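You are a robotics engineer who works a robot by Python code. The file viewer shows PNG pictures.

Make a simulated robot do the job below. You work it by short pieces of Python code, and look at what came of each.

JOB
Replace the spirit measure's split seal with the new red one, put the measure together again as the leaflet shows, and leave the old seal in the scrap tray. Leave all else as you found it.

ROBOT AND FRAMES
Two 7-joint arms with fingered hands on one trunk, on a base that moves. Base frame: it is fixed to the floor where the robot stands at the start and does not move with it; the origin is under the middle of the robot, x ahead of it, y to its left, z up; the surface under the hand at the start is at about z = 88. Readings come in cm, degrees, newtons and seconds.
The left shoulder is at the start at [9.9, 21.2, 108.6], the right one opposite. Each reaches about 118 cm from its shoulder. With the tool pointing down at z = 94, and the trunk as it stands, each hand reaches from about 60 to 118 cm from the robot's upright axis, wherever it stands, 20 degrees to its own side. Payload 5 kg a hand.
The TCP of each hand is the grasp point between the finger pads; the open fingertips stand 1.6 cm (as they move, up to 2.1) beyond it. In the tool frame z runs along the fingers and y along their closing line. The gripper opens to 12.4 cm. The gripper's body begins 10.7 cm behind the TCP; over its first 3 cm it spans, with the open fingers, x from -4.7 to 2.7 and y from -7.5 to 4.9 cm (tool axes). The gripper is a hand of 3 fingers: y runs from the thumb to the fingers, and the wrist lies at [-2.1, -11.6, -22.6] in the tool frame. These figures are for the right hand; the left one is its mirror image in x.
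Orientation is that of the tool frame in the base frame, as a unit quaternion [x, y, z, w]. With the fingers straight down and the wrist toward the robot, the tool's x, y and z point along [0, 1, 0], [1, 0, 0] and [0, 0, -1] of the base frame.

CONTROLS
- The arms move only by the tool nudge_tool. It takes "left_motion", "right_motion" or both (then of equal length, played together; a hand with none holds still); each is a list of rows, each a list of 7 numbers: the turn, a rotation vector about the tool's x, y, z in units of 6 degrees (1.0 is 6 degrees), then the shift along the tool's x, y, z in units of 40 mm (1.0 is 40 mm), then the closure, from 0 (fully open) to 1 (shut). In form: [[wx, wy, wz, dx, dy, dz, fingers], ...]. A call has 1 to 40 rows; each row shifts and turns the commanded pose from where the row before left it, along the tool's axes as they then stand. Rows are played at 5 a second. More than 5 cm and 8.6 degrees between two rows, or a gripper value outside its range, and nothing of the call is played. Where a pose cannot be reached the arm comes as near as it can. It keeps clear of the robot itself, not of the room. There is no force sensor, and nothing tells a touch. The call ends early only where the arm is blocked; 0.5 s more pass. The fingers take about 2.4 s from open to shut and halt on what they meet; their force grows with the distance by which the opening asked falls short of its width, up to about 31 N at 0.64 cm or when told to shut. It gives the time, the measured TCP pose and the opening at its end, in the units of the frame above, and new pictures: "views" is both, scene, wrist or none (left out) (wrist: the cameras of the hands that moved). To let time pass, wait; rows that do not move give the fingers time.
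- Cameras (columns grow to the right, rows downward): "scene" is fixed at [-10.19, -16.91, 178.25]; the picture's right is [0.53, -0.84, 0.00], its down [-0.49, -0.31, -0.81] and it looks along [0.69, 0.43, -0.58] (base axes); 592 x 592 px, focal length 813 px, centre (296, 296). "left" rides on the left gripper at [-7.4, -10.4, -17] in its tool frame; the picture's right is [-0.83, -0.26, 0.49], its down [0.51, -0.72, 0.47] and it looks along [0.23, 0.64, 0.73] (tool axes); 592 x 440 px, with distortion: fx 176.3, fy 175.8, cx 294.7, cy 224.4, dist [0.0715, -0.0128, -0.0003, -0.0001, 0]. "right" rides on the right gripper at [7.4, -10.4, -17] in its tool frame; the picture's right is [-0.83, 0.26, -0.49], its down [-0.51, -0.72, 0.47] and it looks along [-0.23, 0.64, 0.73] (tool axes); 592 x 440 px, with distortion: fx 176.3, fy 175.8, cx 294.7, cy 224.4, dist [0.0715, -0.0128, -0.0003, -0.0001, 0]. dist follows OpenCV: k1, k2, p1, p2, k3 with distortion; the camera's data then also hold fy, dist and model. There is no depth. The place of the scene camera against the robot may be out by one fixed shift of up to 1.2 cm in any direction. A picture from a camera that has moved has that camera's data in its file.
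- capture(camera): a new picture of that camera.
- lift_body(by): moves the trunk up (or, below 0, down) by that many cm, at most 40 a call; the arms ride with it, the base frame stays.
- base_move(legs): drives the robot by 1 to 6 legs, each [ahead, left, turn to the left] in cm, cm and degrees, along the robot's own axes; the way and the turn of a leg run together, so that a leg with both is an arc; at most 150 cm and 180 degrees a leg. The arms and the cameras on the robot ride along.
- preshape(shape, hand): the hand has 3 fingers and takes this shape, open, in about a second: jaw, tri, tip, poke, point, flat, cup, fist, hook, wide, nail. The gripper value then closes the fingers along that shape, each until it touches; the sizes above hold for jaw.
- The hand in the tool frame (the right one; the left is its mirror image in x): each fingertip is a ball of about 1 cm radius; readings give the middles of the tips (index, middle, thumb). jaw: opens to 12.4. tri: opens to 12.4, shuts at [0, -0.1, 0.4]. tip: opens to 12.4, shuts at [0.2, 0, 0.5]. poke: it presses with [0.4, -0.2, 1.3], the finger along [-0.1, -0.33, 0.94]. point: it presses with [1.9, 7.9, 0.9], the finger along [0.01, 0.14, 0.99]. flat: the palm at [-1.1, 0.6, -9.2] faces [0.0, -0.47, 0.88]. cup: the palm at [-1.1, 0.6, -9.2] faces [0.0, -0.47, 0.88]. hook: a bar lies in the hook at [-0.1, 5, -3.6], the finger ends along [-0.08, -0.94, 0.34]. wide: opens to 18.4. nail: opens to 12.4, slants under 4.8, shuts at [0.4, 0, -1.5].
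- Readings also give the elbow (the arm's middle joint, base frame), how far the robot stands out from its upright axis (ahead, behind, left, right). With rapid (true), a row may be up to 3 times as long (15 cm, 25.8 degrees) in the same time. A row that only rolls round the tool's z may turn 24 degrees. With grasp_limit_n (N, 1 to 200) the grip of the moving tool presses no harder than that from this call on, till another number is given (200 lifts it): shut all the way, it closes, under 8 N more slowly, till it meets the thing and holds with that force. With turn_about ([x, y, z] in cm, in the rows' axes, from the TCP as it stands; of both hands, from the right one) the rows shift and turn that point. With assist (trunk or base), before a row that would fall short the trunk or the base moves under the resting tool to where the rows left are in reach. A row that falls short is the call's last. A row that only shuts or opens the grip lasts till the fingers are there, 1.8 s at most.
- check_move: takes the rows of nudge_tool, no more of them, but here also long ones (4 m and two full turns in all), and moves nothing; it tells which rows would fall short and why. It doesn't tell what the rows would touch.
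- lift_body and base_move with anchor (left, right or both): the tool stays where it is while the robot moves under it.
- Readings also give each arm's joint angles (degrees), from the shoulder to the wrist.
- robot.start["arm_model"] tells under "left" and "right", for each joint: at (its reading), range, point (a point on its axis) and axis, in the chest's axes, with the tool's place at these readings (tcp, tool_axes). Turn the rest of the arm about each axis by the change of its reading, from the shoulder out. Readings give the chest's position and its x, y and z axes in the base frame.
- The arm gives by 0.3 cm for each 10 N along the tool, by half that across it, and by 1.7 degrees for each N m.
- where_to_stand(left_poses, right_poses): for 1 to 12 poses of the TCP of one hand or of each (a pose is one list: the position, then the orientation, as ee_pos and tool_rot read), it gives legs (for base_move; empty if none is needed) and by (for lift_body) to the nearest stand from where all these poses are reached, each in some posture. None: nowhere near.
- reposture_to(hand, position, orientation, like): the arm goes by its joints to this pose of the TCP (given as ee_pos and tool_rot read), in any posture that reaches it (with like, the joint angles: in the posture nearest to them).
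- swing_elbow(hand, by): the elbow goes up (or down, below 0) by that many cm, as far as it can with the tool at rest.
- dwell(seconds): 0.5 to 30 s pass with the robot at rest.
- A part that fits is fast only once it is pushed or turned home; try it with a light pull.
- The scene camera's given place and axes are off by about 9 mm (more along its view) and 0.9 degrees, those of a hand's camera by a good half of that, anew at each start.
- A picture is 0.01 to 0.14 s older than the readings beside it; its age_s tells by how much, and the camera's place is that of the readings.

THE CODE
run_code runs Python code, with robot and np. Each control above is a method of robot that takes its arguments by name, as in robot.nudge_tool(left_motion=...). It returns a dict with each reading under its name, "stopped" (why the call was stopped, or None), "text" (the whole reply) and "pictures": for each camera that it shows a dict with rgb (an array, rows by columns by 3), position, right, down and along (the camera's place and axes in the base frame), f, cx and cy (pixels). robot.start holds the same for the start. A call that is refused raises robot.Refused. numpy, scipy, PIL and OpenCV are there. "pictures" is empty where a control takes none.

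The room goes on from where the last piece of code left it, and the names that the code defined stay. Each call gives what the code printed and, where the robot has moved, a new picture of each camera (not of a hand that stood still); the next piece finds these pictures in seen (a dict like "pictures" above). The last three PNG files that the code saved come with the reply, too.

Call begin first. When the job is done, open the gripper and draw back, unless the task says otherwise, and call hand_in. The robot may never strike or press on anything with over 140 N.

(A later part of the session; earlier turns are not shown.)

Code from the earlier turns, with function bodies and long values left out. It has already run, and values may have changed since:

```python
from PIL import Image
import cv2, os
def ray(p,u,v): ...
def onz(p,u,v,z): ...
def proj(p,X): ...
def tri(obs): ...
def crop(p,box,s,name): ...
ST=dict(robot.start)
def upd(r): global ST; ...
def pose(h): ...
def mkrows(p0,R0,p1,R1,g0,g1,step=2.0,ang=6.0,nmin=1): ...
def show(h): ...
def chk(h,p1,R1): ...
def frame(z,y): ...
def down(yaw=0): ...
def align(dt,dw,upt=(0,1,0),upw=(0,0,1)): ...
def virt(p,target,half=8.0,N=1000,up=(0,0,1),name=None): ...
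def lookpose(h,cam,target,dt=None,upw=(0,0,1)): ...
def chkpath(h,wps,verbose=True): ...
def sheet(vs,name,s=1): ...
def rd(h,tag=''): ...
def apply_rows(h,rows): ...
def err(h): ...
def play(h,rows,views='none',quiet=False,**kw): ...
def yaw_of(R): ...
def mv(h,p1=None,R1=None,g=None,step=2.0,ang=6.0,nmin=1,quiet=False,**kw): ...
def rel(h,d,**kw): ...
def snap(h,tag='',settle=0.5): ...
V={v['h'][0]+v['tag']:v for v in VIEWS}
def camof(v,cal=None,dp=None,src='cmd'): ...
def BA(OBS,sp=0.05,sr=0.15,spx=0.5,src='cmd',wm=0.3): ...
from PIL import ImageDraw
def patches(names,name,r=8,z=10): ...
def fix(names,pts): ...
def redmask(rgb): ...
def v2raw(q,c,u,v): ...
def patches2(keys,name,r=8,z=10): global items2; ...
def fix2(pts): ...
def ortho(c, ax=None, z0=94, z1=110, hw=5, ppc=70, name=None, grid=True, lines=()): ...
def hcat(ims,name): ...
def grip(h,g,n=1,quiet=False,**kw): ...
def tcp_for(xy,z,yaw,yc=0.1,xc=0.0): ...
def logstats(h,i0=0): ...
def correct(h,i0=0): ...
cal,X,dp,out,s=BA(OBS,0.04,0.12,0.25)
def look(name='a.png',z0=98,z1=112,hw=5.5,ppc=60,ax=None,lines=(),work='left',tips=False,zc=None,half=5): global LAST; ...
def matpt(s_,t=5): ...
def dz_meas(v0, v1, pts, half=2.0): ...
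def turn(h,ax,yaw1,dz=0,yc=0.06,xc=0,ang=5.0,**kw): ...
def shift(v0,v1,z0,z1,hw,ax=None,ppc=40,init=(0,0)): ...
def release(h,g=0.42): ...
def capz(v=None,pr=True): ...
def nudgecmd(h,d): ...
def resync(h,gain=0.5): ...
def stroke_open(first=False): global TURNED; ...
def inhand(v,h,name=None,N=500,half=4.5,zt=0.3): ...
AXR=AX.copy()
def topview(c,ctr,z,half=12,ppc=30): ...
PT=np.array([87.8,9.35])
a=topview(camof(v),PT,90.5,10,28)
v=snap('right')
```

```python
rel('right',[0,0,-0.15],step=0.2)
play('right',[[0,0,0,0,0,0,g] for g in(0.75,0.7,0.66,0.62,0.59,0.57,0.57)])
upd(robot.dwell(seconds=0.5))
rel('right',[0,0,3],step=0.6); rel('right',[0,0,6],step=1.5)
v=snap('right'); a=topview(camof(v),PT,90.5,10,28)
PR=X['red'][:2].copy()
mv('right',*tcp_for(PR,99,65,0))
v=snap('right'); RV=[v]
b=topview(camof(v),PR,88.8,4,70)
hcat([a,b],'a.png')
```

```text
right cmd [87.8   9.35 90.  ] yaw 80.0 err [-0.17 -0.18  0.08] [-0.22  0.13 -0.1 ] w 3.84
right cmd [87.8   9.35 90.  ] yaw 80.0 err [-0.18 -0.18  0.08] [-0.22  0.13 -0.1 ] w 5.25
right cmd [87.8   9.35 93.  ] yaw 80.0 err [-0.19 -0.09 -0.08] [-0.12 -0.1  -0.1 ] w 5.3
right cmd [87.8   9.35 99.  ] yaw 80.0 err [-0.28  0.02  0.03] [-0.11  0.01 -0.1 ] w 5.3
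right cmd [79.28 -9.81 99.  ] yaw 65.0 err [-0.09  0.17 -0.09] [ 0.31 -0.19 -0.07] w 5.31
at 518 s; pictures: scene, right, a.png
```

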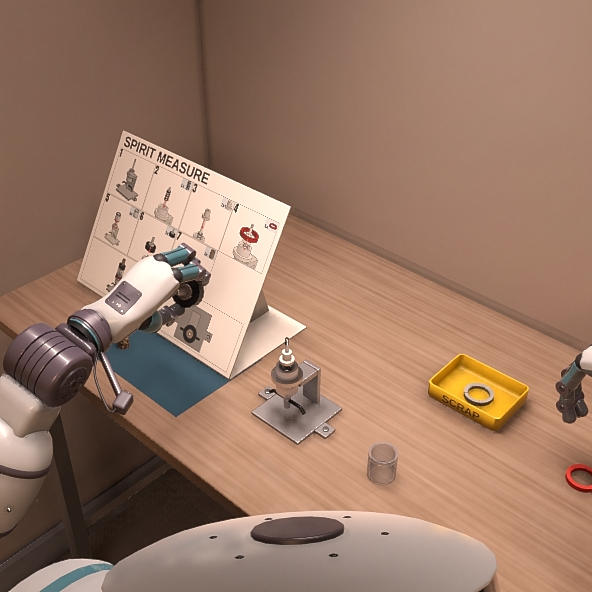

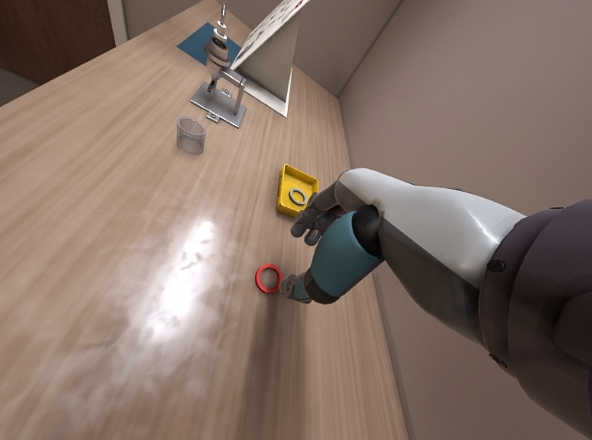

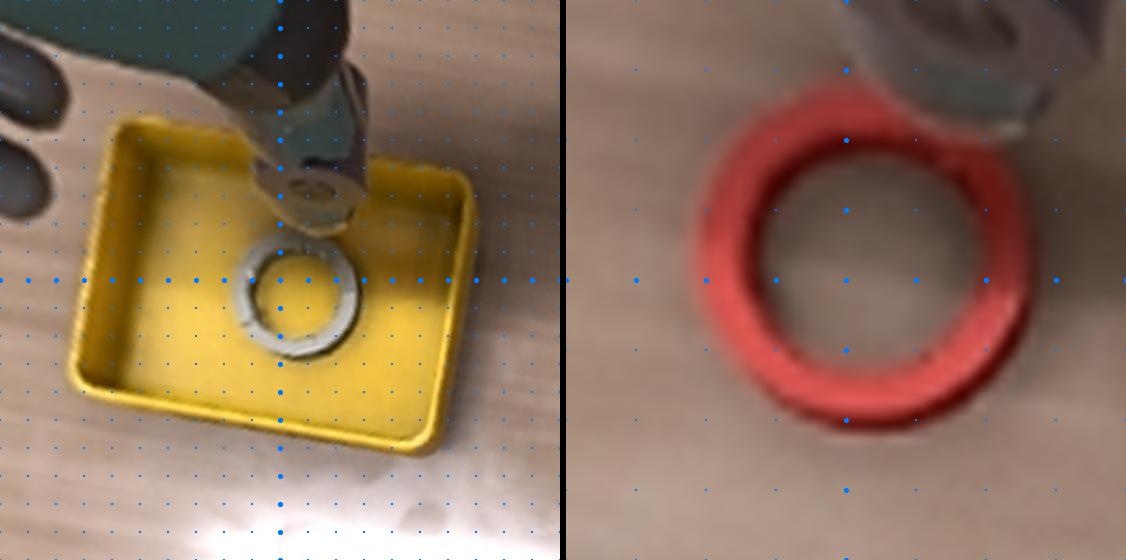

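```python
grip('right',0.48,2)
PR=np.array([79.55,-9.95])
mv('right',*tcp_for(PR,94,65,0),step=1); v1=snap('right')
mv('right',*tcp_for(PR,91,65,0),step=0.6); v2=snap('right'); show('right')
def circ(im,ctr,c,r,ppc,col=(0,255,0)):
    d=ImageDraw.Draw(im);N=im.width
    for t in np.linspace(0,2*np.pi,60):
        x,y=N/2-(c[1]+r*np.sin(t)-ctr[1])*ppc,N/2-(c[0]+r*np.cos(t)-ctr[0])*ppc; d.ellipse([x-1,y-1,x+1,y+1],fill=col)
    return im
hcat([circ(circ(topview(camof(v),PR,88.85,4,80),PR,PR,2.35,80),PR,PR,1.78,80) for v in(v1,v2)],'a.png')
```

```text
right g 0.48 w 6.29 tips [[1.18, 4.18, 0.44], [-1.18, 4.1, 0.52], [0.03, -4.35, 0.37]] err [-0.07  0.22 -0.11] [ 0.22 -0.05 -0.07]
right cmd [79.55 -9.95 94.  ] yaw 65.0 err [-0.2   0.03 -0.06] [ 0.11 -0.02 -0.07] w 6.28
right cmd [79.55 -9.95 91.  ] yaw 65.0 err [-0.08 -0.25 -0.05] [ 0.14  0.09 -0.07] w 6.28
right pos [ 79.47 -10.18  90.98] z [-0.  0. -1.] y [0.42 0.91 0.  ] w 6.28 J [131.3, 46.2, -91.4, 96.5, 104.4, -56.2, -17.7] el [45.72, -53.3, 111.92] stop None
at 524 s; pictures: scene, right, a.png
```

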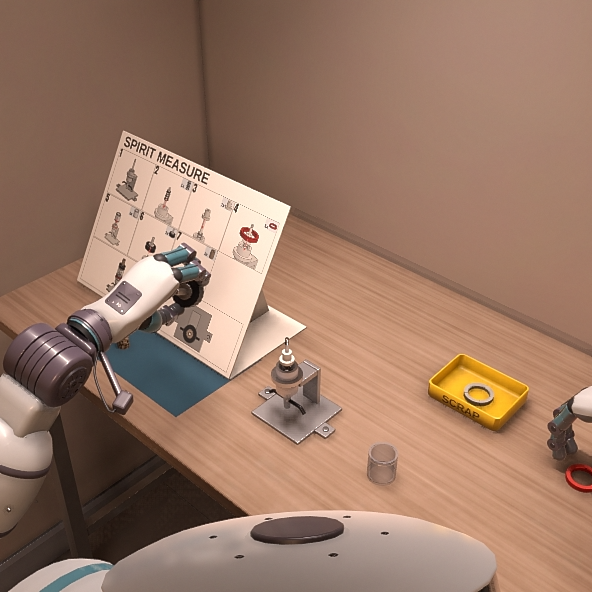

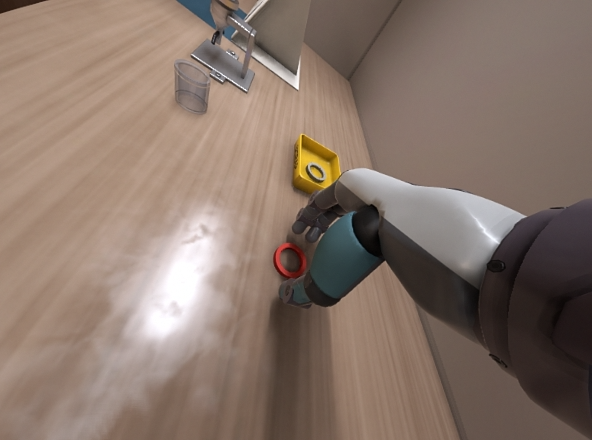

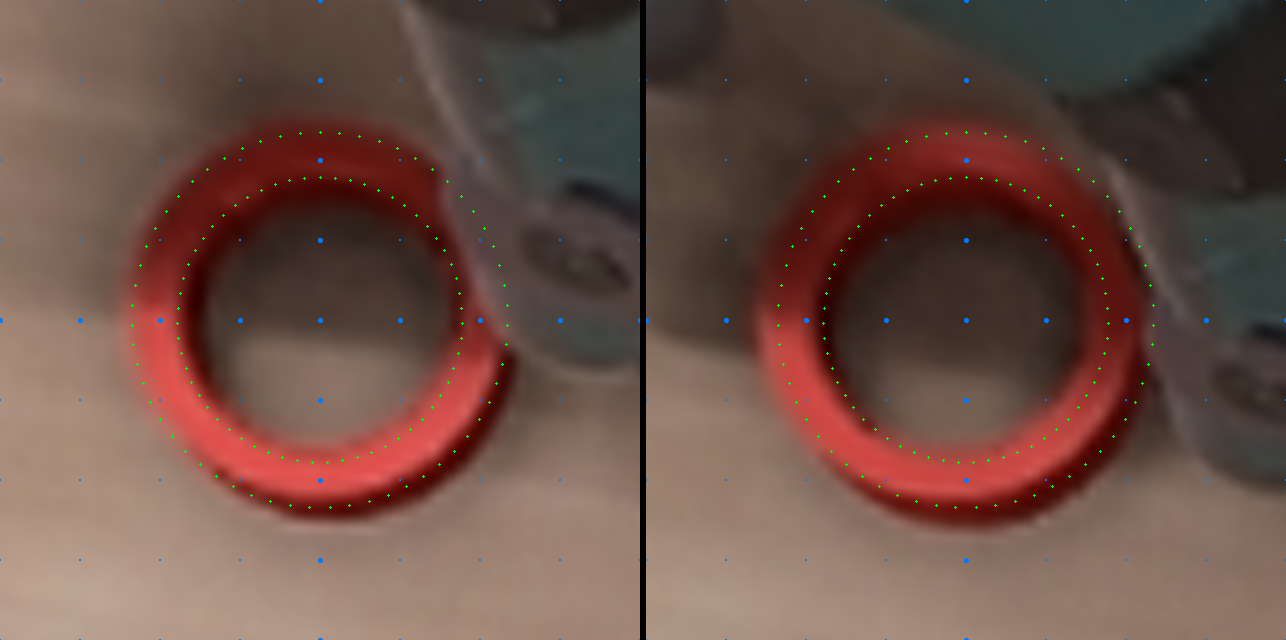

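```python
PR=PR+np.array([0.15,0.25])
mv('right',*tcp_for(PR,90.6,65,-0.03),step=0.3)
mv('right',*tcp_for(PR,90.2,65,-0.03),step=0.2)
v0=snap('right')
LM=[np.r_[PR+[-1.8,0.8],88.5],[82,4.2,89.5],[65,15,90]]
for z in(89.9,89.75,89.6,89.45):
    mv('right',*tcp_for(PR,z,65,-0.03),step=0.2)
    v1=snap('right'); r_=dz_meas(v0,v1,LM,1.3); print(r_,ST['right_fingertips'])
    if r_[3]>0.09 and r_[1]>0.05: break
hcat([circ(circ(topview(camof(v),PR,88.85,4,80),PR,PR,2.35,80),PR,PR,1.78,80) for v in(v0,v1)],'a.png')
```

```text
right cmd [79.71 -9.67 90.6 ] yaw 65.0 err [-0.23 -0.04  0.  ] [ 0.14  0.09 -0.07] w 6.28
right cmd [79.71 -9.67 90.2 ] yaw 65.0 err [-0.17  0.02  0.06] [ 0.14  0.09 -0.07] w 6.28
right cmd [79.71 -9.67 89.9 ] yaw 65.0 err [-0.2  -0.07  0.07] [ 0.14  0.09 -0.07] w 6.28
[ 0.    0.02  0.    0.04 -0.01  0.04] [[1.18, 4.18, 0.44], [-1.18, 4.1, 0.52], [0.03, -4.35, 0.37]]
right cmd [79.71 -9.67 89.75] yaw 65.0 err [-0.08 -0.14  0.11] [ 0.14  0.09 -0.07] w 6.28
[-0.15  0.01 -0.14  0.   -0.07 -0.  ] [[1.18, 4.18, 0.44], [-1.18, 4.1, 0.52], [0.03, -4.35, 0.37]]
right cmd [79.71 -9.67 89.6 ] yaw 65.0 err [-0.12 -0.19  0.07] [ 0.14  0.09 -0.07] w 6.28
[-0.14  0.02 -0.14  0.01 -0.1   0.01] [[1.18, 4.18, 0.44], [-1.18, 4.1, 0.52], [0.03, -4.35, 0.37]]
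right cmd [79.71 -9.67 89.45] yaw 65.0 err [-0.09 -0.13  0.13] [ 0.11 -0.02 -0.07] w 6.35
[-0.13  0.04 -0.13  0.06 -0.06  0.04] [[1.18, 4.18, 0.44], [-1.26, 4.2, 0.51], [0.03, -4.35, 0.37]]
at 530 s; pictures: scene, right, a.png
```

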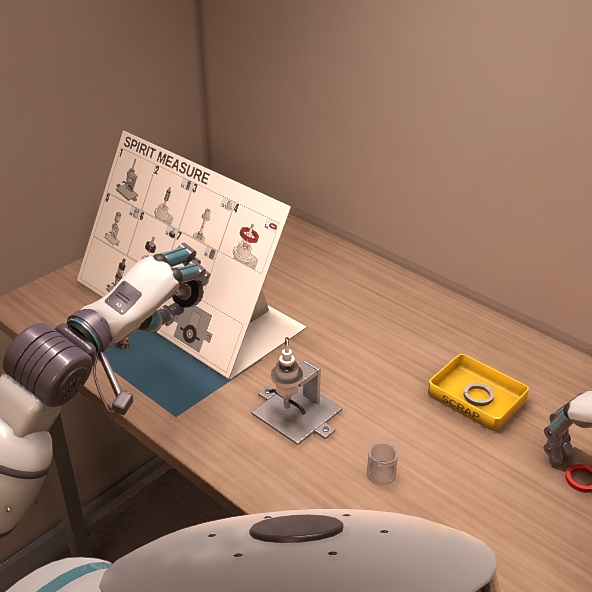

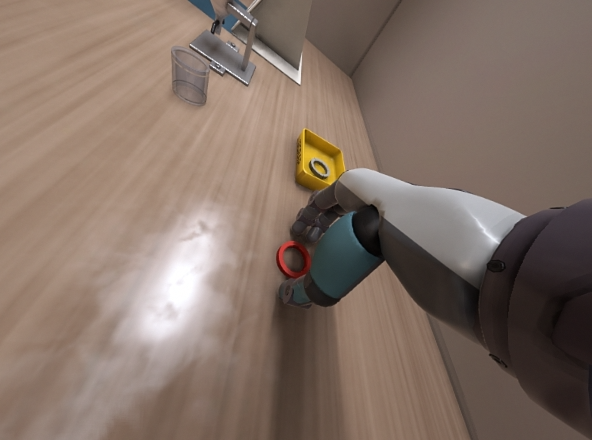

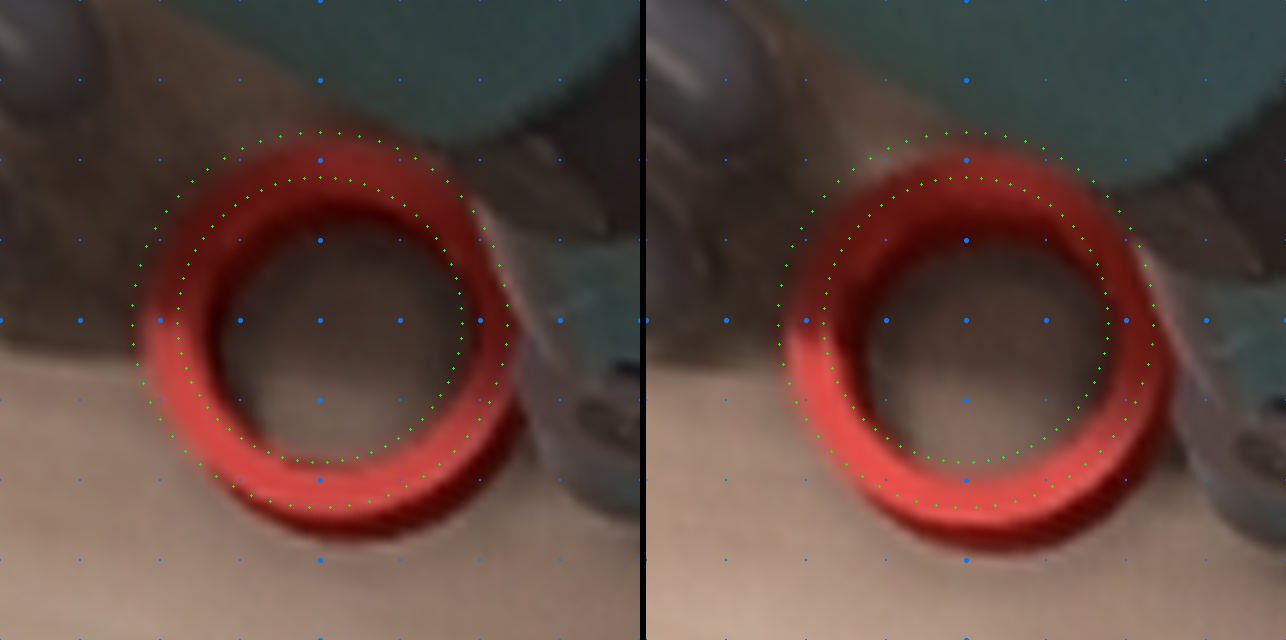

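```python
mv('right',*tcp_for(PR,89.65,65,-0.03),step=0.2)
PR=PR+np.array([-0.15,-0.03])
mv('right',*tcp_for(PR,89.65,65,-0.03),step=0.2)
mv('right',*tcp_for(PR,89.5,65,-0.03),step=0.2)
va=snap('right')
grip('right',0.56,1); grip('right',1.0,1,grasp_limit_n=7); upd(robot.dwell(seconds=1.0)); print(ST['right_fingertips'],ST['right_gripper_width'])
vb=snap('right')
rel('right',[0,0,1.5],step=0.25)
vc=snap('right'); print(ST['right_fingertips'])
hcat([inhand(v,'right',N=480,zt=0.9) for v in(va,vb,vc)],'a.png')
```

```text
right cmd [79.71 -9.67 89.65] yaw 65.0 err [-0.05 -0.11 -0.08] [ 0.02  0.11 -0.07] w 6.47
right cmd [79.56 -9.7  89.65] yaw 65.0 err [-0.   -0.07  0.11] [ 0.11 -0.02 -0.07] w 6.48
right cmd [79.56 -9.7  89.5 ] yaw 65.0 err [ 0.08 -0.16  0.01] [ 0.11 -0.02 -0.07] w 6.45
right g 0.56 w 5.17 tips [[1.14, 3.61, 0.5], [-1.29, 3.59, 0.52], [0.03, -3.58, 0.41]] err [ 0.07 -0.15  0.04] [ 0.14  0.09 -0.07]
right g 1.0 w 4.12 tips [[1.18, 2.85, 0.46], [-1.41, 2.84, 0.53], [-0.03, -3.2, 0.45]] err [ 0.06 -0.19  0.06] [ 0.02  0.11 -0.07]
[[1.17, 2.66, 0.53], [-1.29, 2.7, 0.46], [-0.01, -3.01, 0.4]] 3.49
right cmd [79.56 -9.7  91.  ] yaw 65.0 err [ 0.07 -0.07  0.01] [ 0.14  0.09 -0.07] w 3.53
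[[1.17, 2.66, 0.53], [-1.29, 2.7, 0.46], [-0.01, -3.01, 0.4]]
at 538 s; pictures: scene, right, a.png
```

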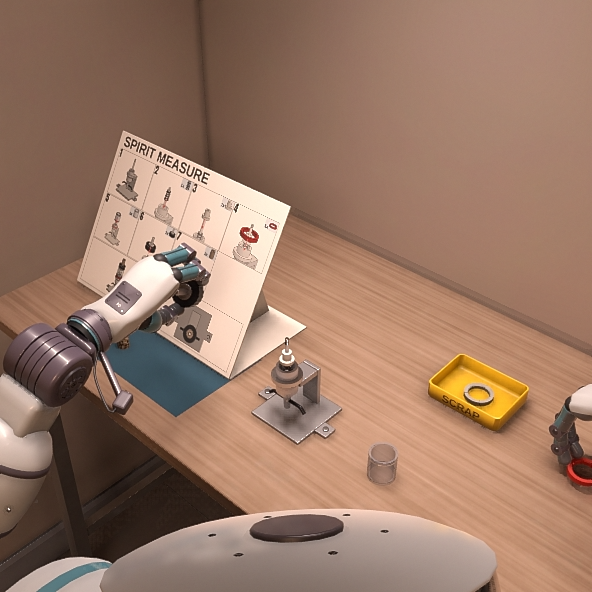

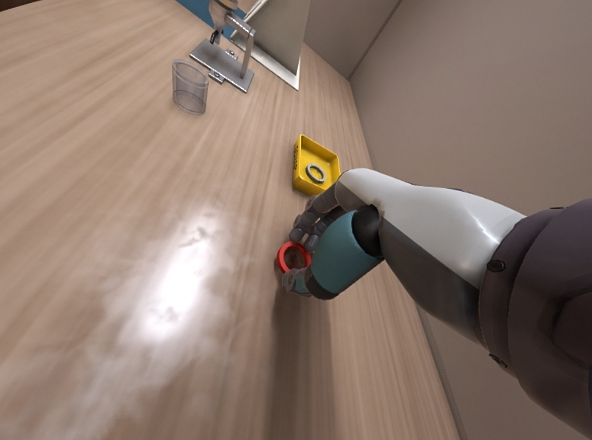

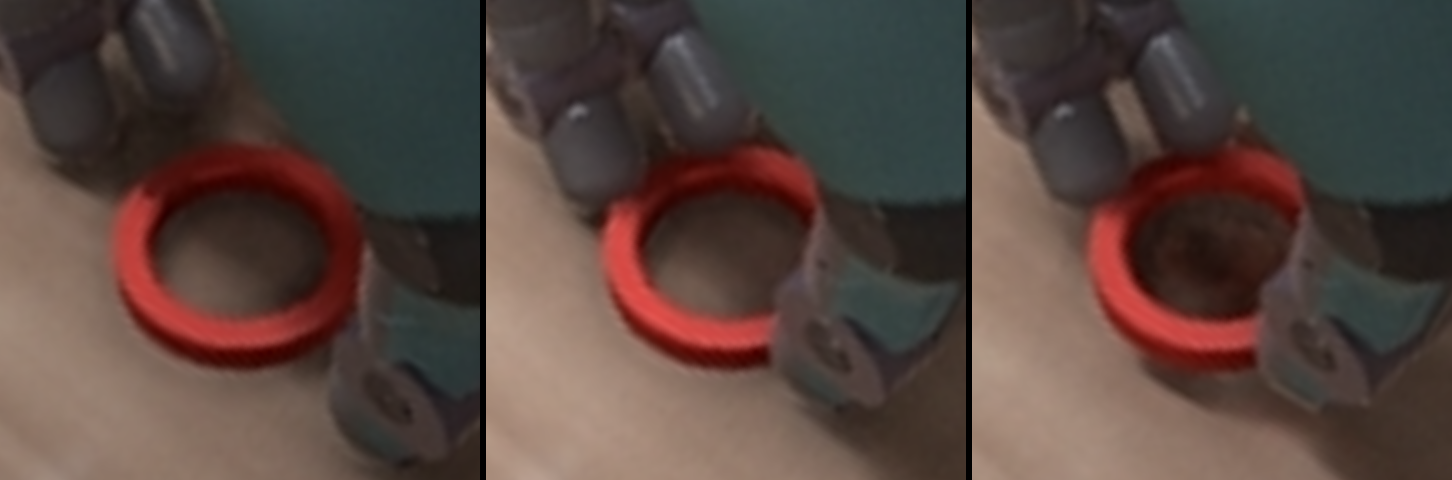

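```python
def ringpos(v,h='right',zt=0.7):
    # centre of the red ring's silhouette in the hand's picture
    im=np.array(inhand(v,h,N=480,zt=0.9)).astype(float); m=np.clip(((im[...,0]-np.maximum(im[...,1],im[...,2]))/(im[...,0]+10)-0.3)/0.2,0,1)
    ys,xs=np.mgrid[:480,:480]; return np.round([(m*xs).sum()/m.sum(),(m*ys).sum()/m.sum(),m.sum()],1)
print(ringpos(vb),ringpos(vc))
for i in range(2):
    upd(robot.dwell(seconds=5)); vd=snap('right',settle=0); print(ringpos(vd),ST['right_gripper_width'],ST['right_fingertips'])
hcat([inhand(v,'right',N=480,zt=0.9) for v in(vc,vd)],'a.png')
```

```text
[  211.4   246.7 22984.2] [  215.    254.5 27587.2]
[  217.1   253.2 28292.7] 3.74 [[1.25, 2.84, 0.47], [-1.27, 2.63, 0.48], [0.05, -3.04, 0.29]]
[  217.    253.  28589.6] 3.74 [[1.25, 2.84, 0.47], [-1.27, 2.63, 0.48], [0.05, -3.04, 0.29]]
at 548 s; pictures: scene, a.png
```

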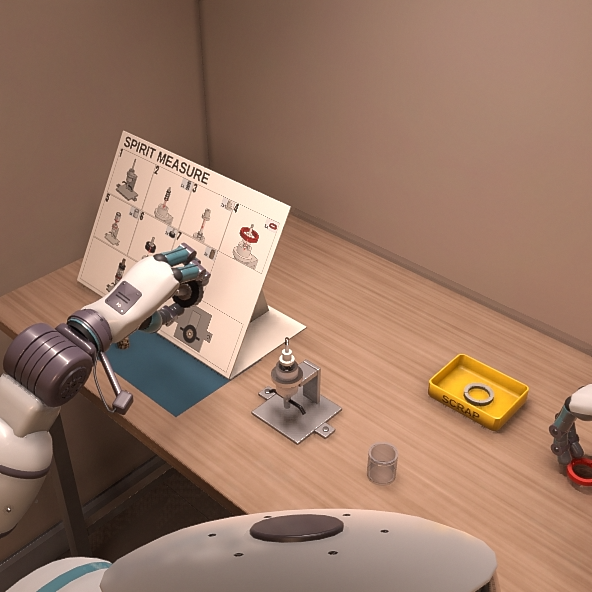

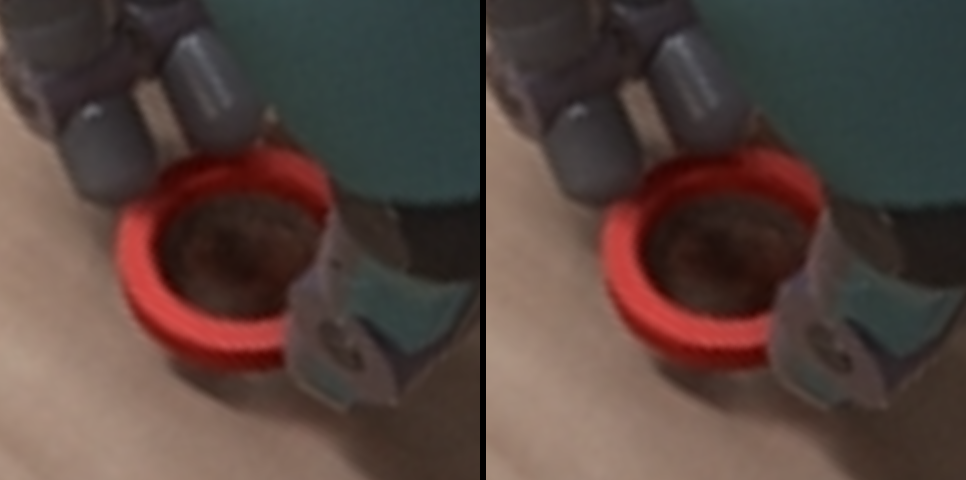

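```python
rel('right',[0,0,6],step=0.7)
mv('right',*tcp_for([72,16],108,65,0),step=1.3); print(ringpos(snap('right')))
mv('right',*tcp_for(AXR,108,65,-0.05),step=1.0)
mv('right',*tcp_for(AXR,106.8,65,-0.05),step=0.3)
look('a.png',ax=AXR,z0=96,z1=110,work='right',zc=104); print(ringpos(LAST['right']))
```

```text
right cmd [79.56 -9.7  97.  ] yaw 65.0 err [-0.22 -0.05  0.02] [ 0.11 -0.02 -0.07] w 3.74
right cmd [ 72.  16. 108.] yaw 65.0 err [-0.2  -0.13  0.05] [ 0.14  0.09 -0.07] w 3.74
[  211.3   251.1 18632.4]
right cmd [ 67.07  32.57 108.  ] yaw 65.0 err [-0.14 -0.38  0.12] [ 0.    0.   -0.07] w 3.74
right cmd [ 67.07  32.57 106.8 ] yaw 65.0 err [-0.2  -0.22  0.05] [ 0.    0.   -0.07] w 3.74
[  212.7   251.2 18405.3]
at 561 s; pictures: scene, right, a.png
```

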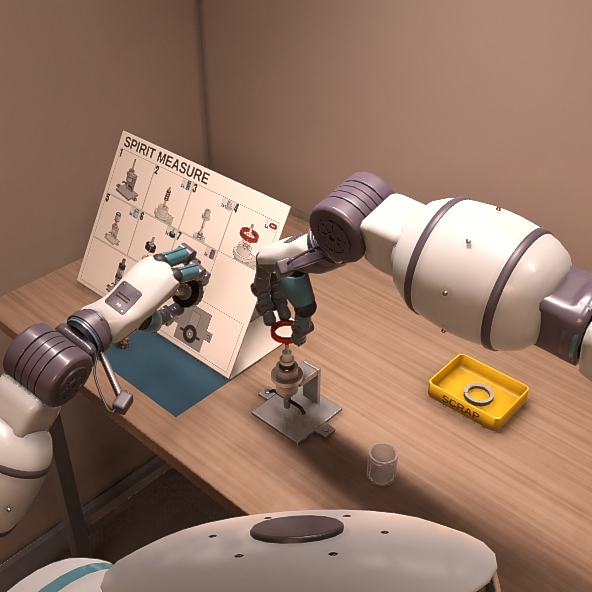

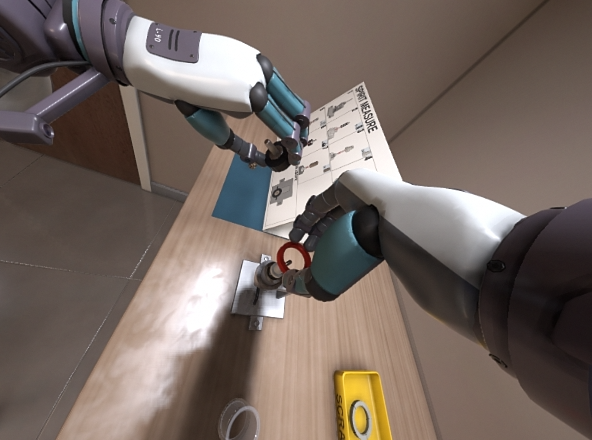

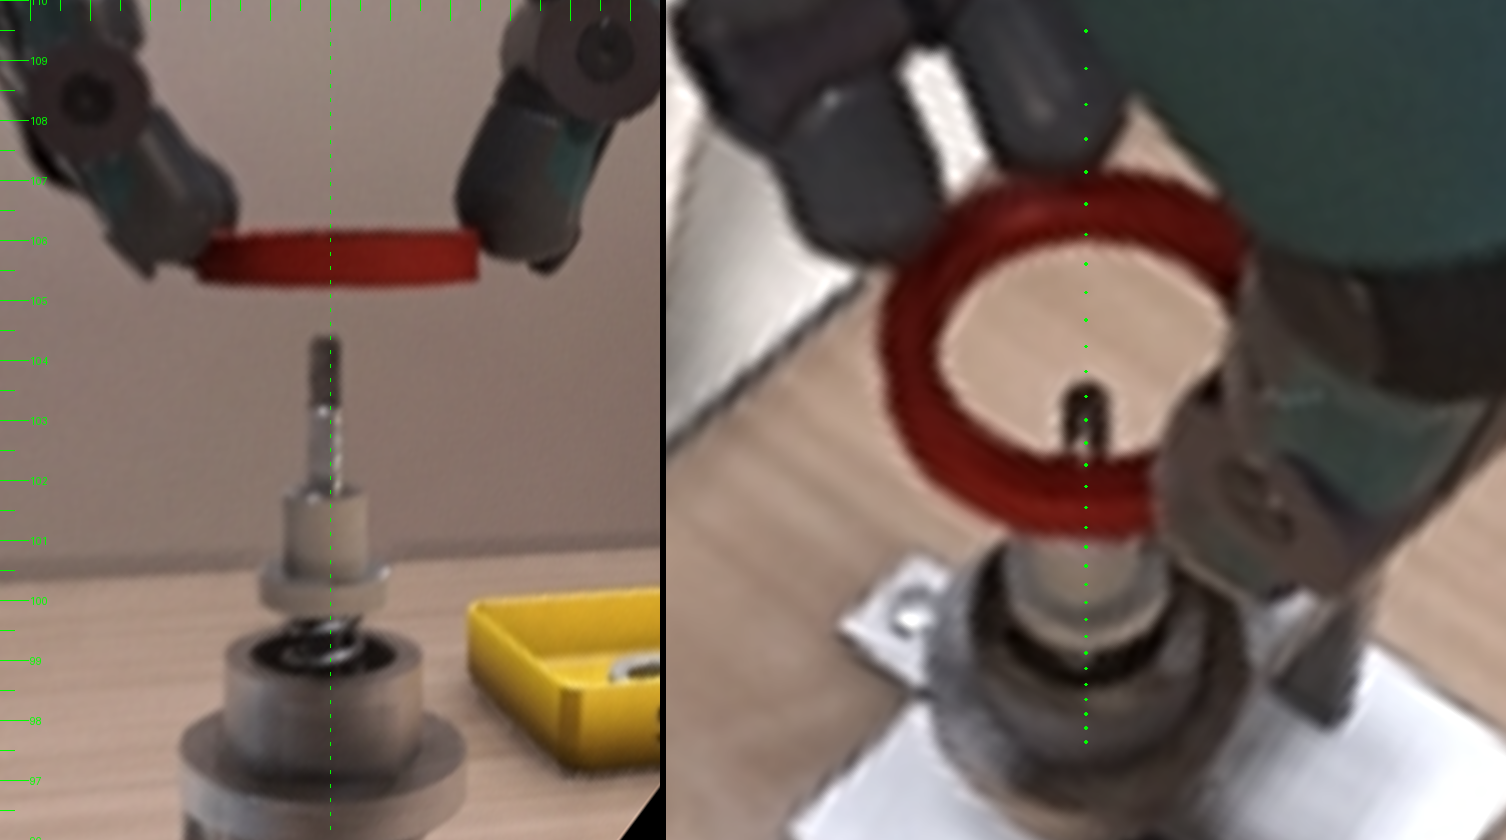

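```python
nudgecmd('right',[-0.2,-0.15,0.03])
mv('right',*tcp_for(AXR,106.8,65,-0.05),step=0.3)
mv('right',*tcp_for(AXR,103.0,65,-0.05),step=0.5)
look('a.png',ax=AXR,z0=96,z1=107,hw=4,ppc=80,work='right',zc=101,half=4)
```

```text
right cmd [ 67.07  32.57 106.8 ] yaw 65.0 err [ 0.11 -0.14  0.1 ] [ 0.14  0.09 -0.07] w 3.74
right cmd [ 67.07  32.57 103.  ] yaw 65.0 err [ 0.06  0.02 -0.1 ] [ 0.11 -0.02 -0.07] w 3.74
at 565 s; pictures: scene, right, a.png
```

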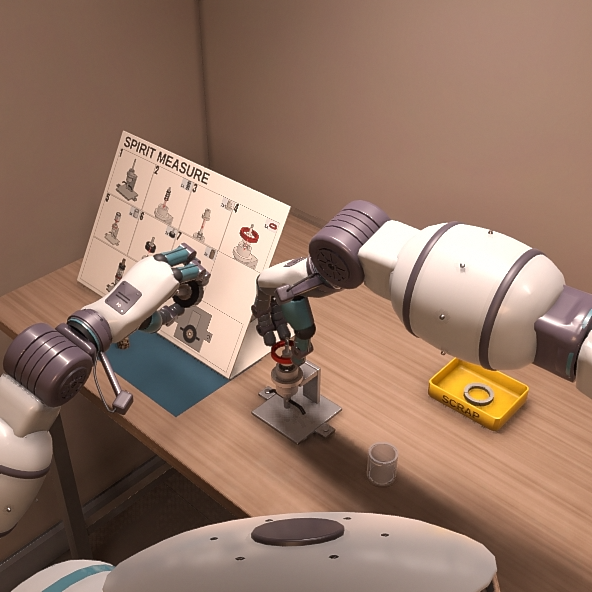

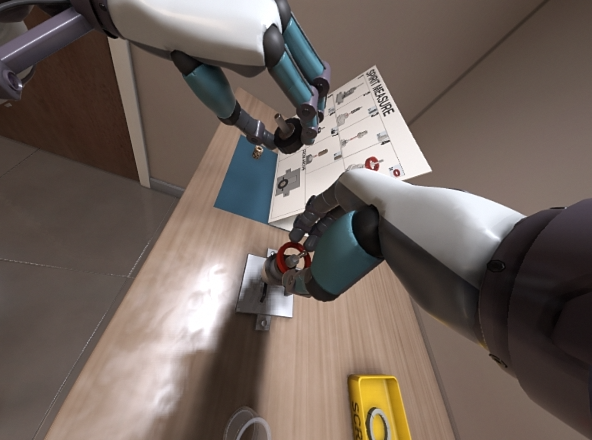

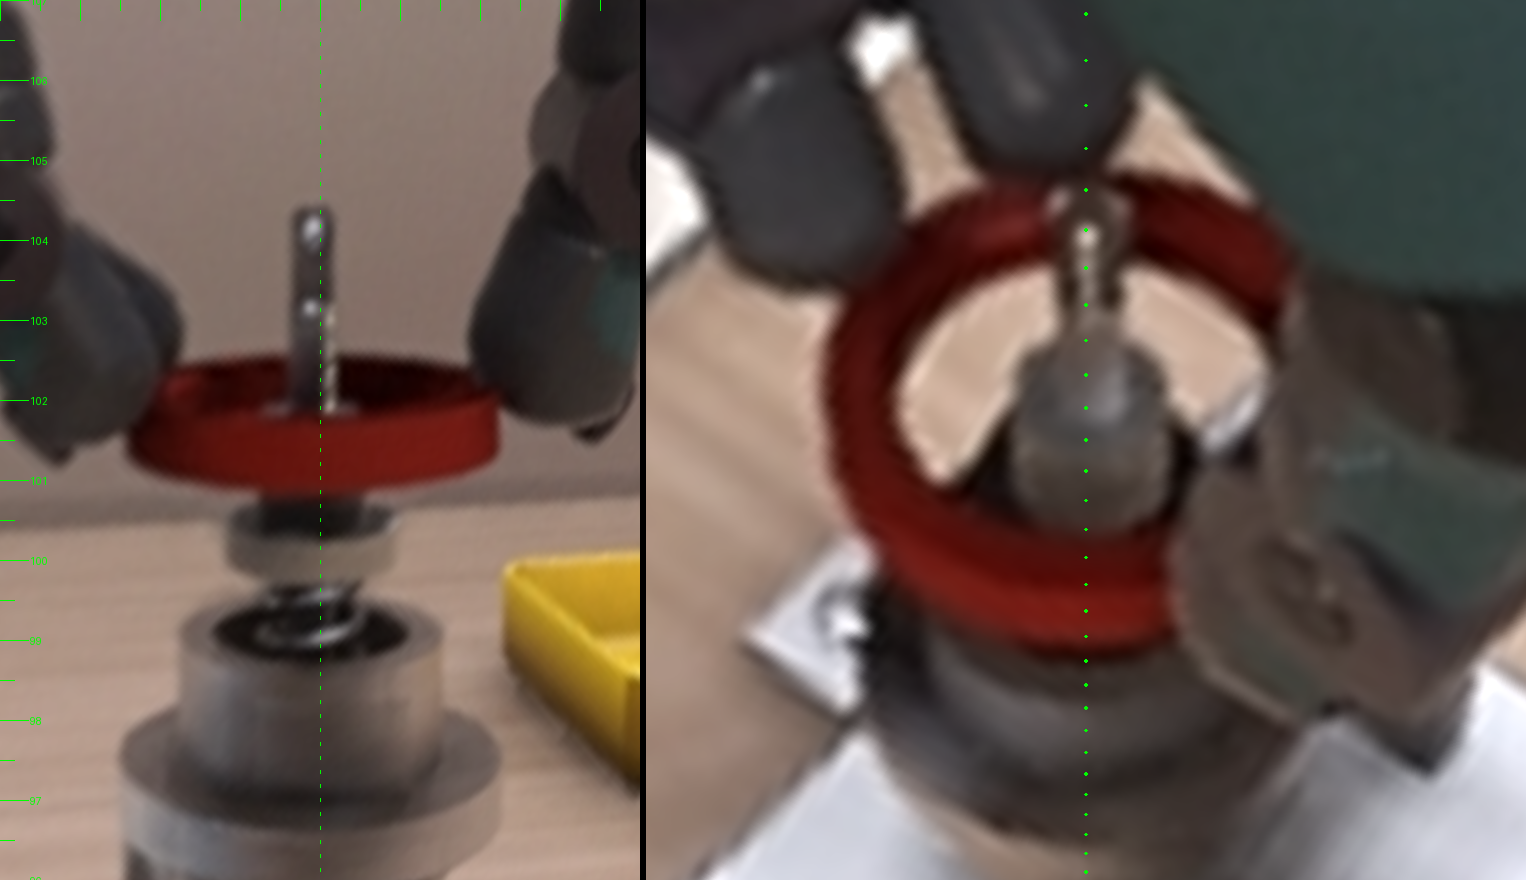

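```python
mv('right',*tcp_for(AXR+[0.02,-0.02],100.95,65,-0.05),step=0.3)
look('a.png',ax=AXR,z0=95,z1=106,hw=4,ppc=80,work='right',zc=99.5,half=4,lines=[(2.35,100.2),(1.65,99.05)])
```

```text
right cmd [ 67.09  32.55 100.95] yaw 65.0 err [-0.01 -0.04 -0.  ] [ 0.    0.   -0.07] w 3.74
at 567 s; pictures: scene, right, a.png
```

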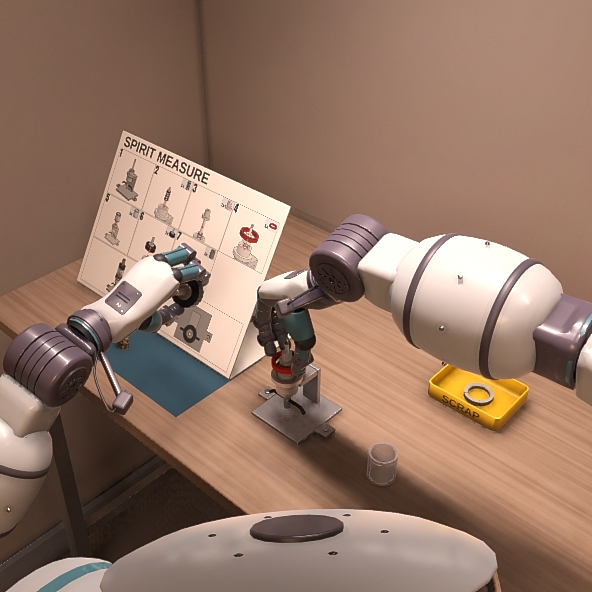

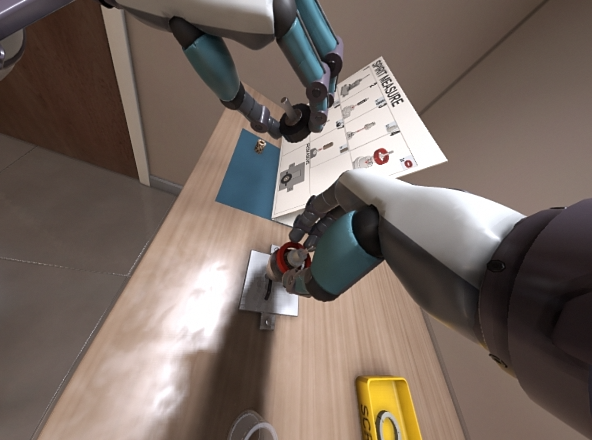

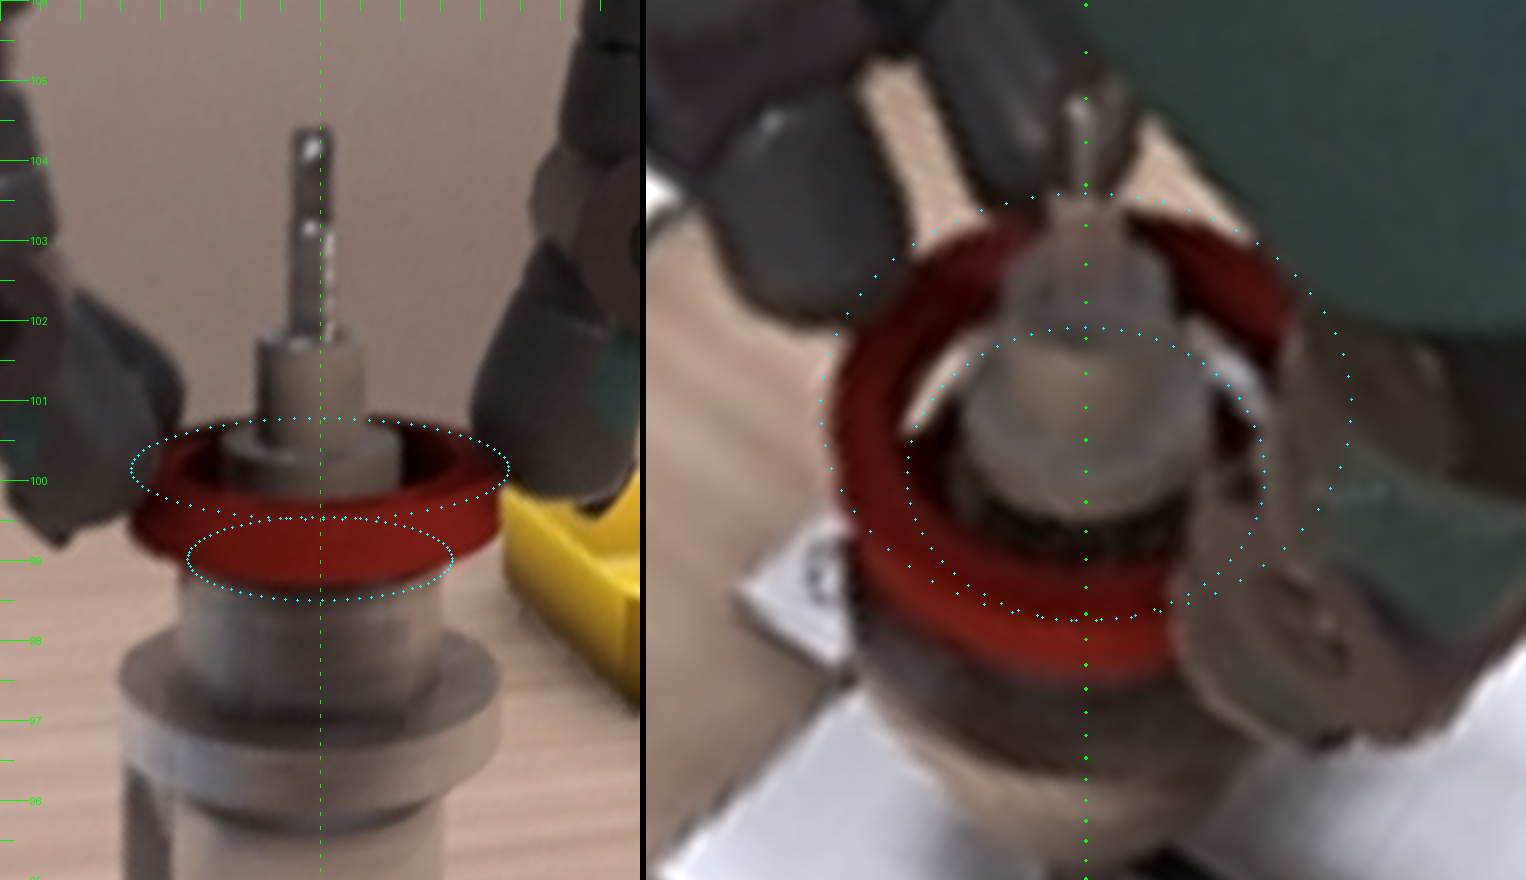

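```python
AXS=AXR+[0.04,0.03]
mv('right',*tcp_for(AXS,100.75,65,-0.05),step=0.15)
mv('right',*tcp_for(AXS,100.1,65,-0.05),step=0.12)
look('a.png',ax=AXR,z0=95,z1=106,hw=4,ppc=80,work='right',zc=99.5,half=4); print(ringpos(LAST['right']),ST['right_fingertips'])
```

```text
right cmd [ 67.11  32.6  100.75] yaw 65.0 err [ 0.07 -0.09  0.08] [ 0.14  0.09 -0.07] w 3.74
right cmd [ 67.11  32.6  100.1 ] yaw 65.0 err [-0.09  0.02  0.39] [ 0.02  0.11 -0.07] w 3.52
[  199.1   309.8 12629.4] [[1.21, 2.49, 0.39], [-1.23, 2.47, 0.39], [0.01, -2.79, 0.3]]
at 571 s; pictures: scene, right, a.png
```

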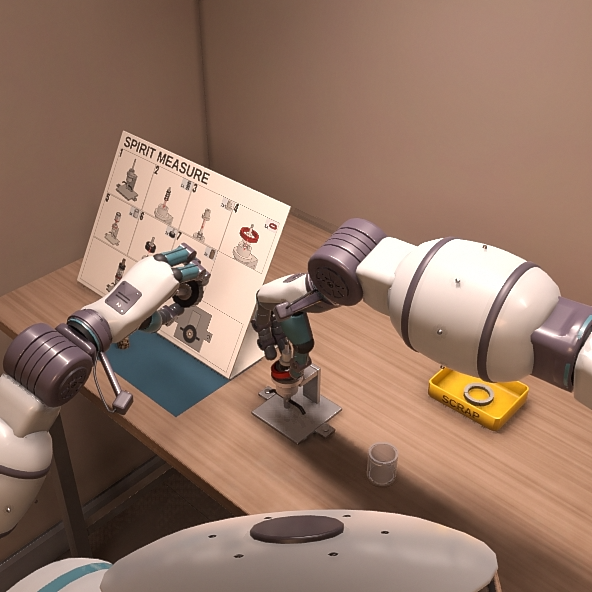

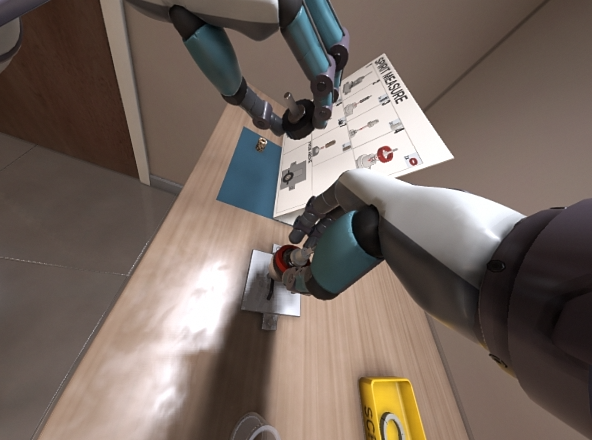

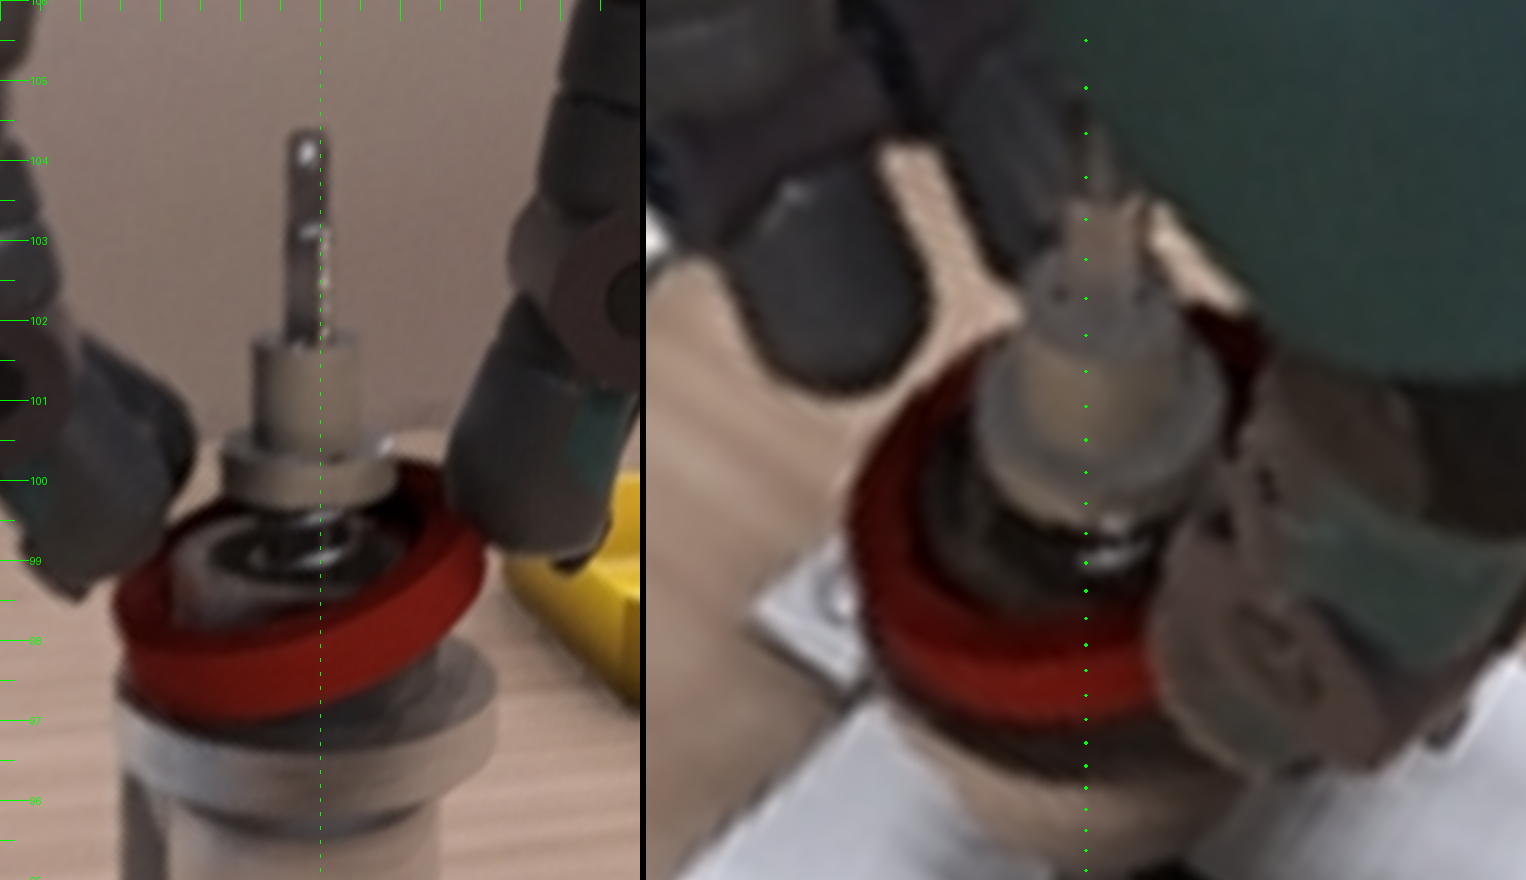

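```python
rel('right',[0,0,0.25],step=0.15)
play('right',[[0,0,0,0,0,0,g] for g in(0.8,0.74,0.7,0.66,0.62,0.58,0.54,0.5,0.45)])
look('a.png',ax=AXR,z0=95,z1=106,hw=4,ppc=80,work='right',zc=98.5,half=4)
s_=snap('scene',settle=0); virt(camof(s_),np.r_[AXR,99],5,800,name='b.png');
```

```text
right cmd [ 67.11  32.6  100.35] yaw 65.0 err [-0.03 -0.04  0.25] [ 0.02  0.11 -0.07] w 3.22
right cmd [ 67.11  32.6  100.35] yaw 65.0 err [-0.03  0.01  0.16] [ 0.11 -0.02 -0.07] w 6.64
at 583 s; pictures: scene, right, a.png, b.png
```

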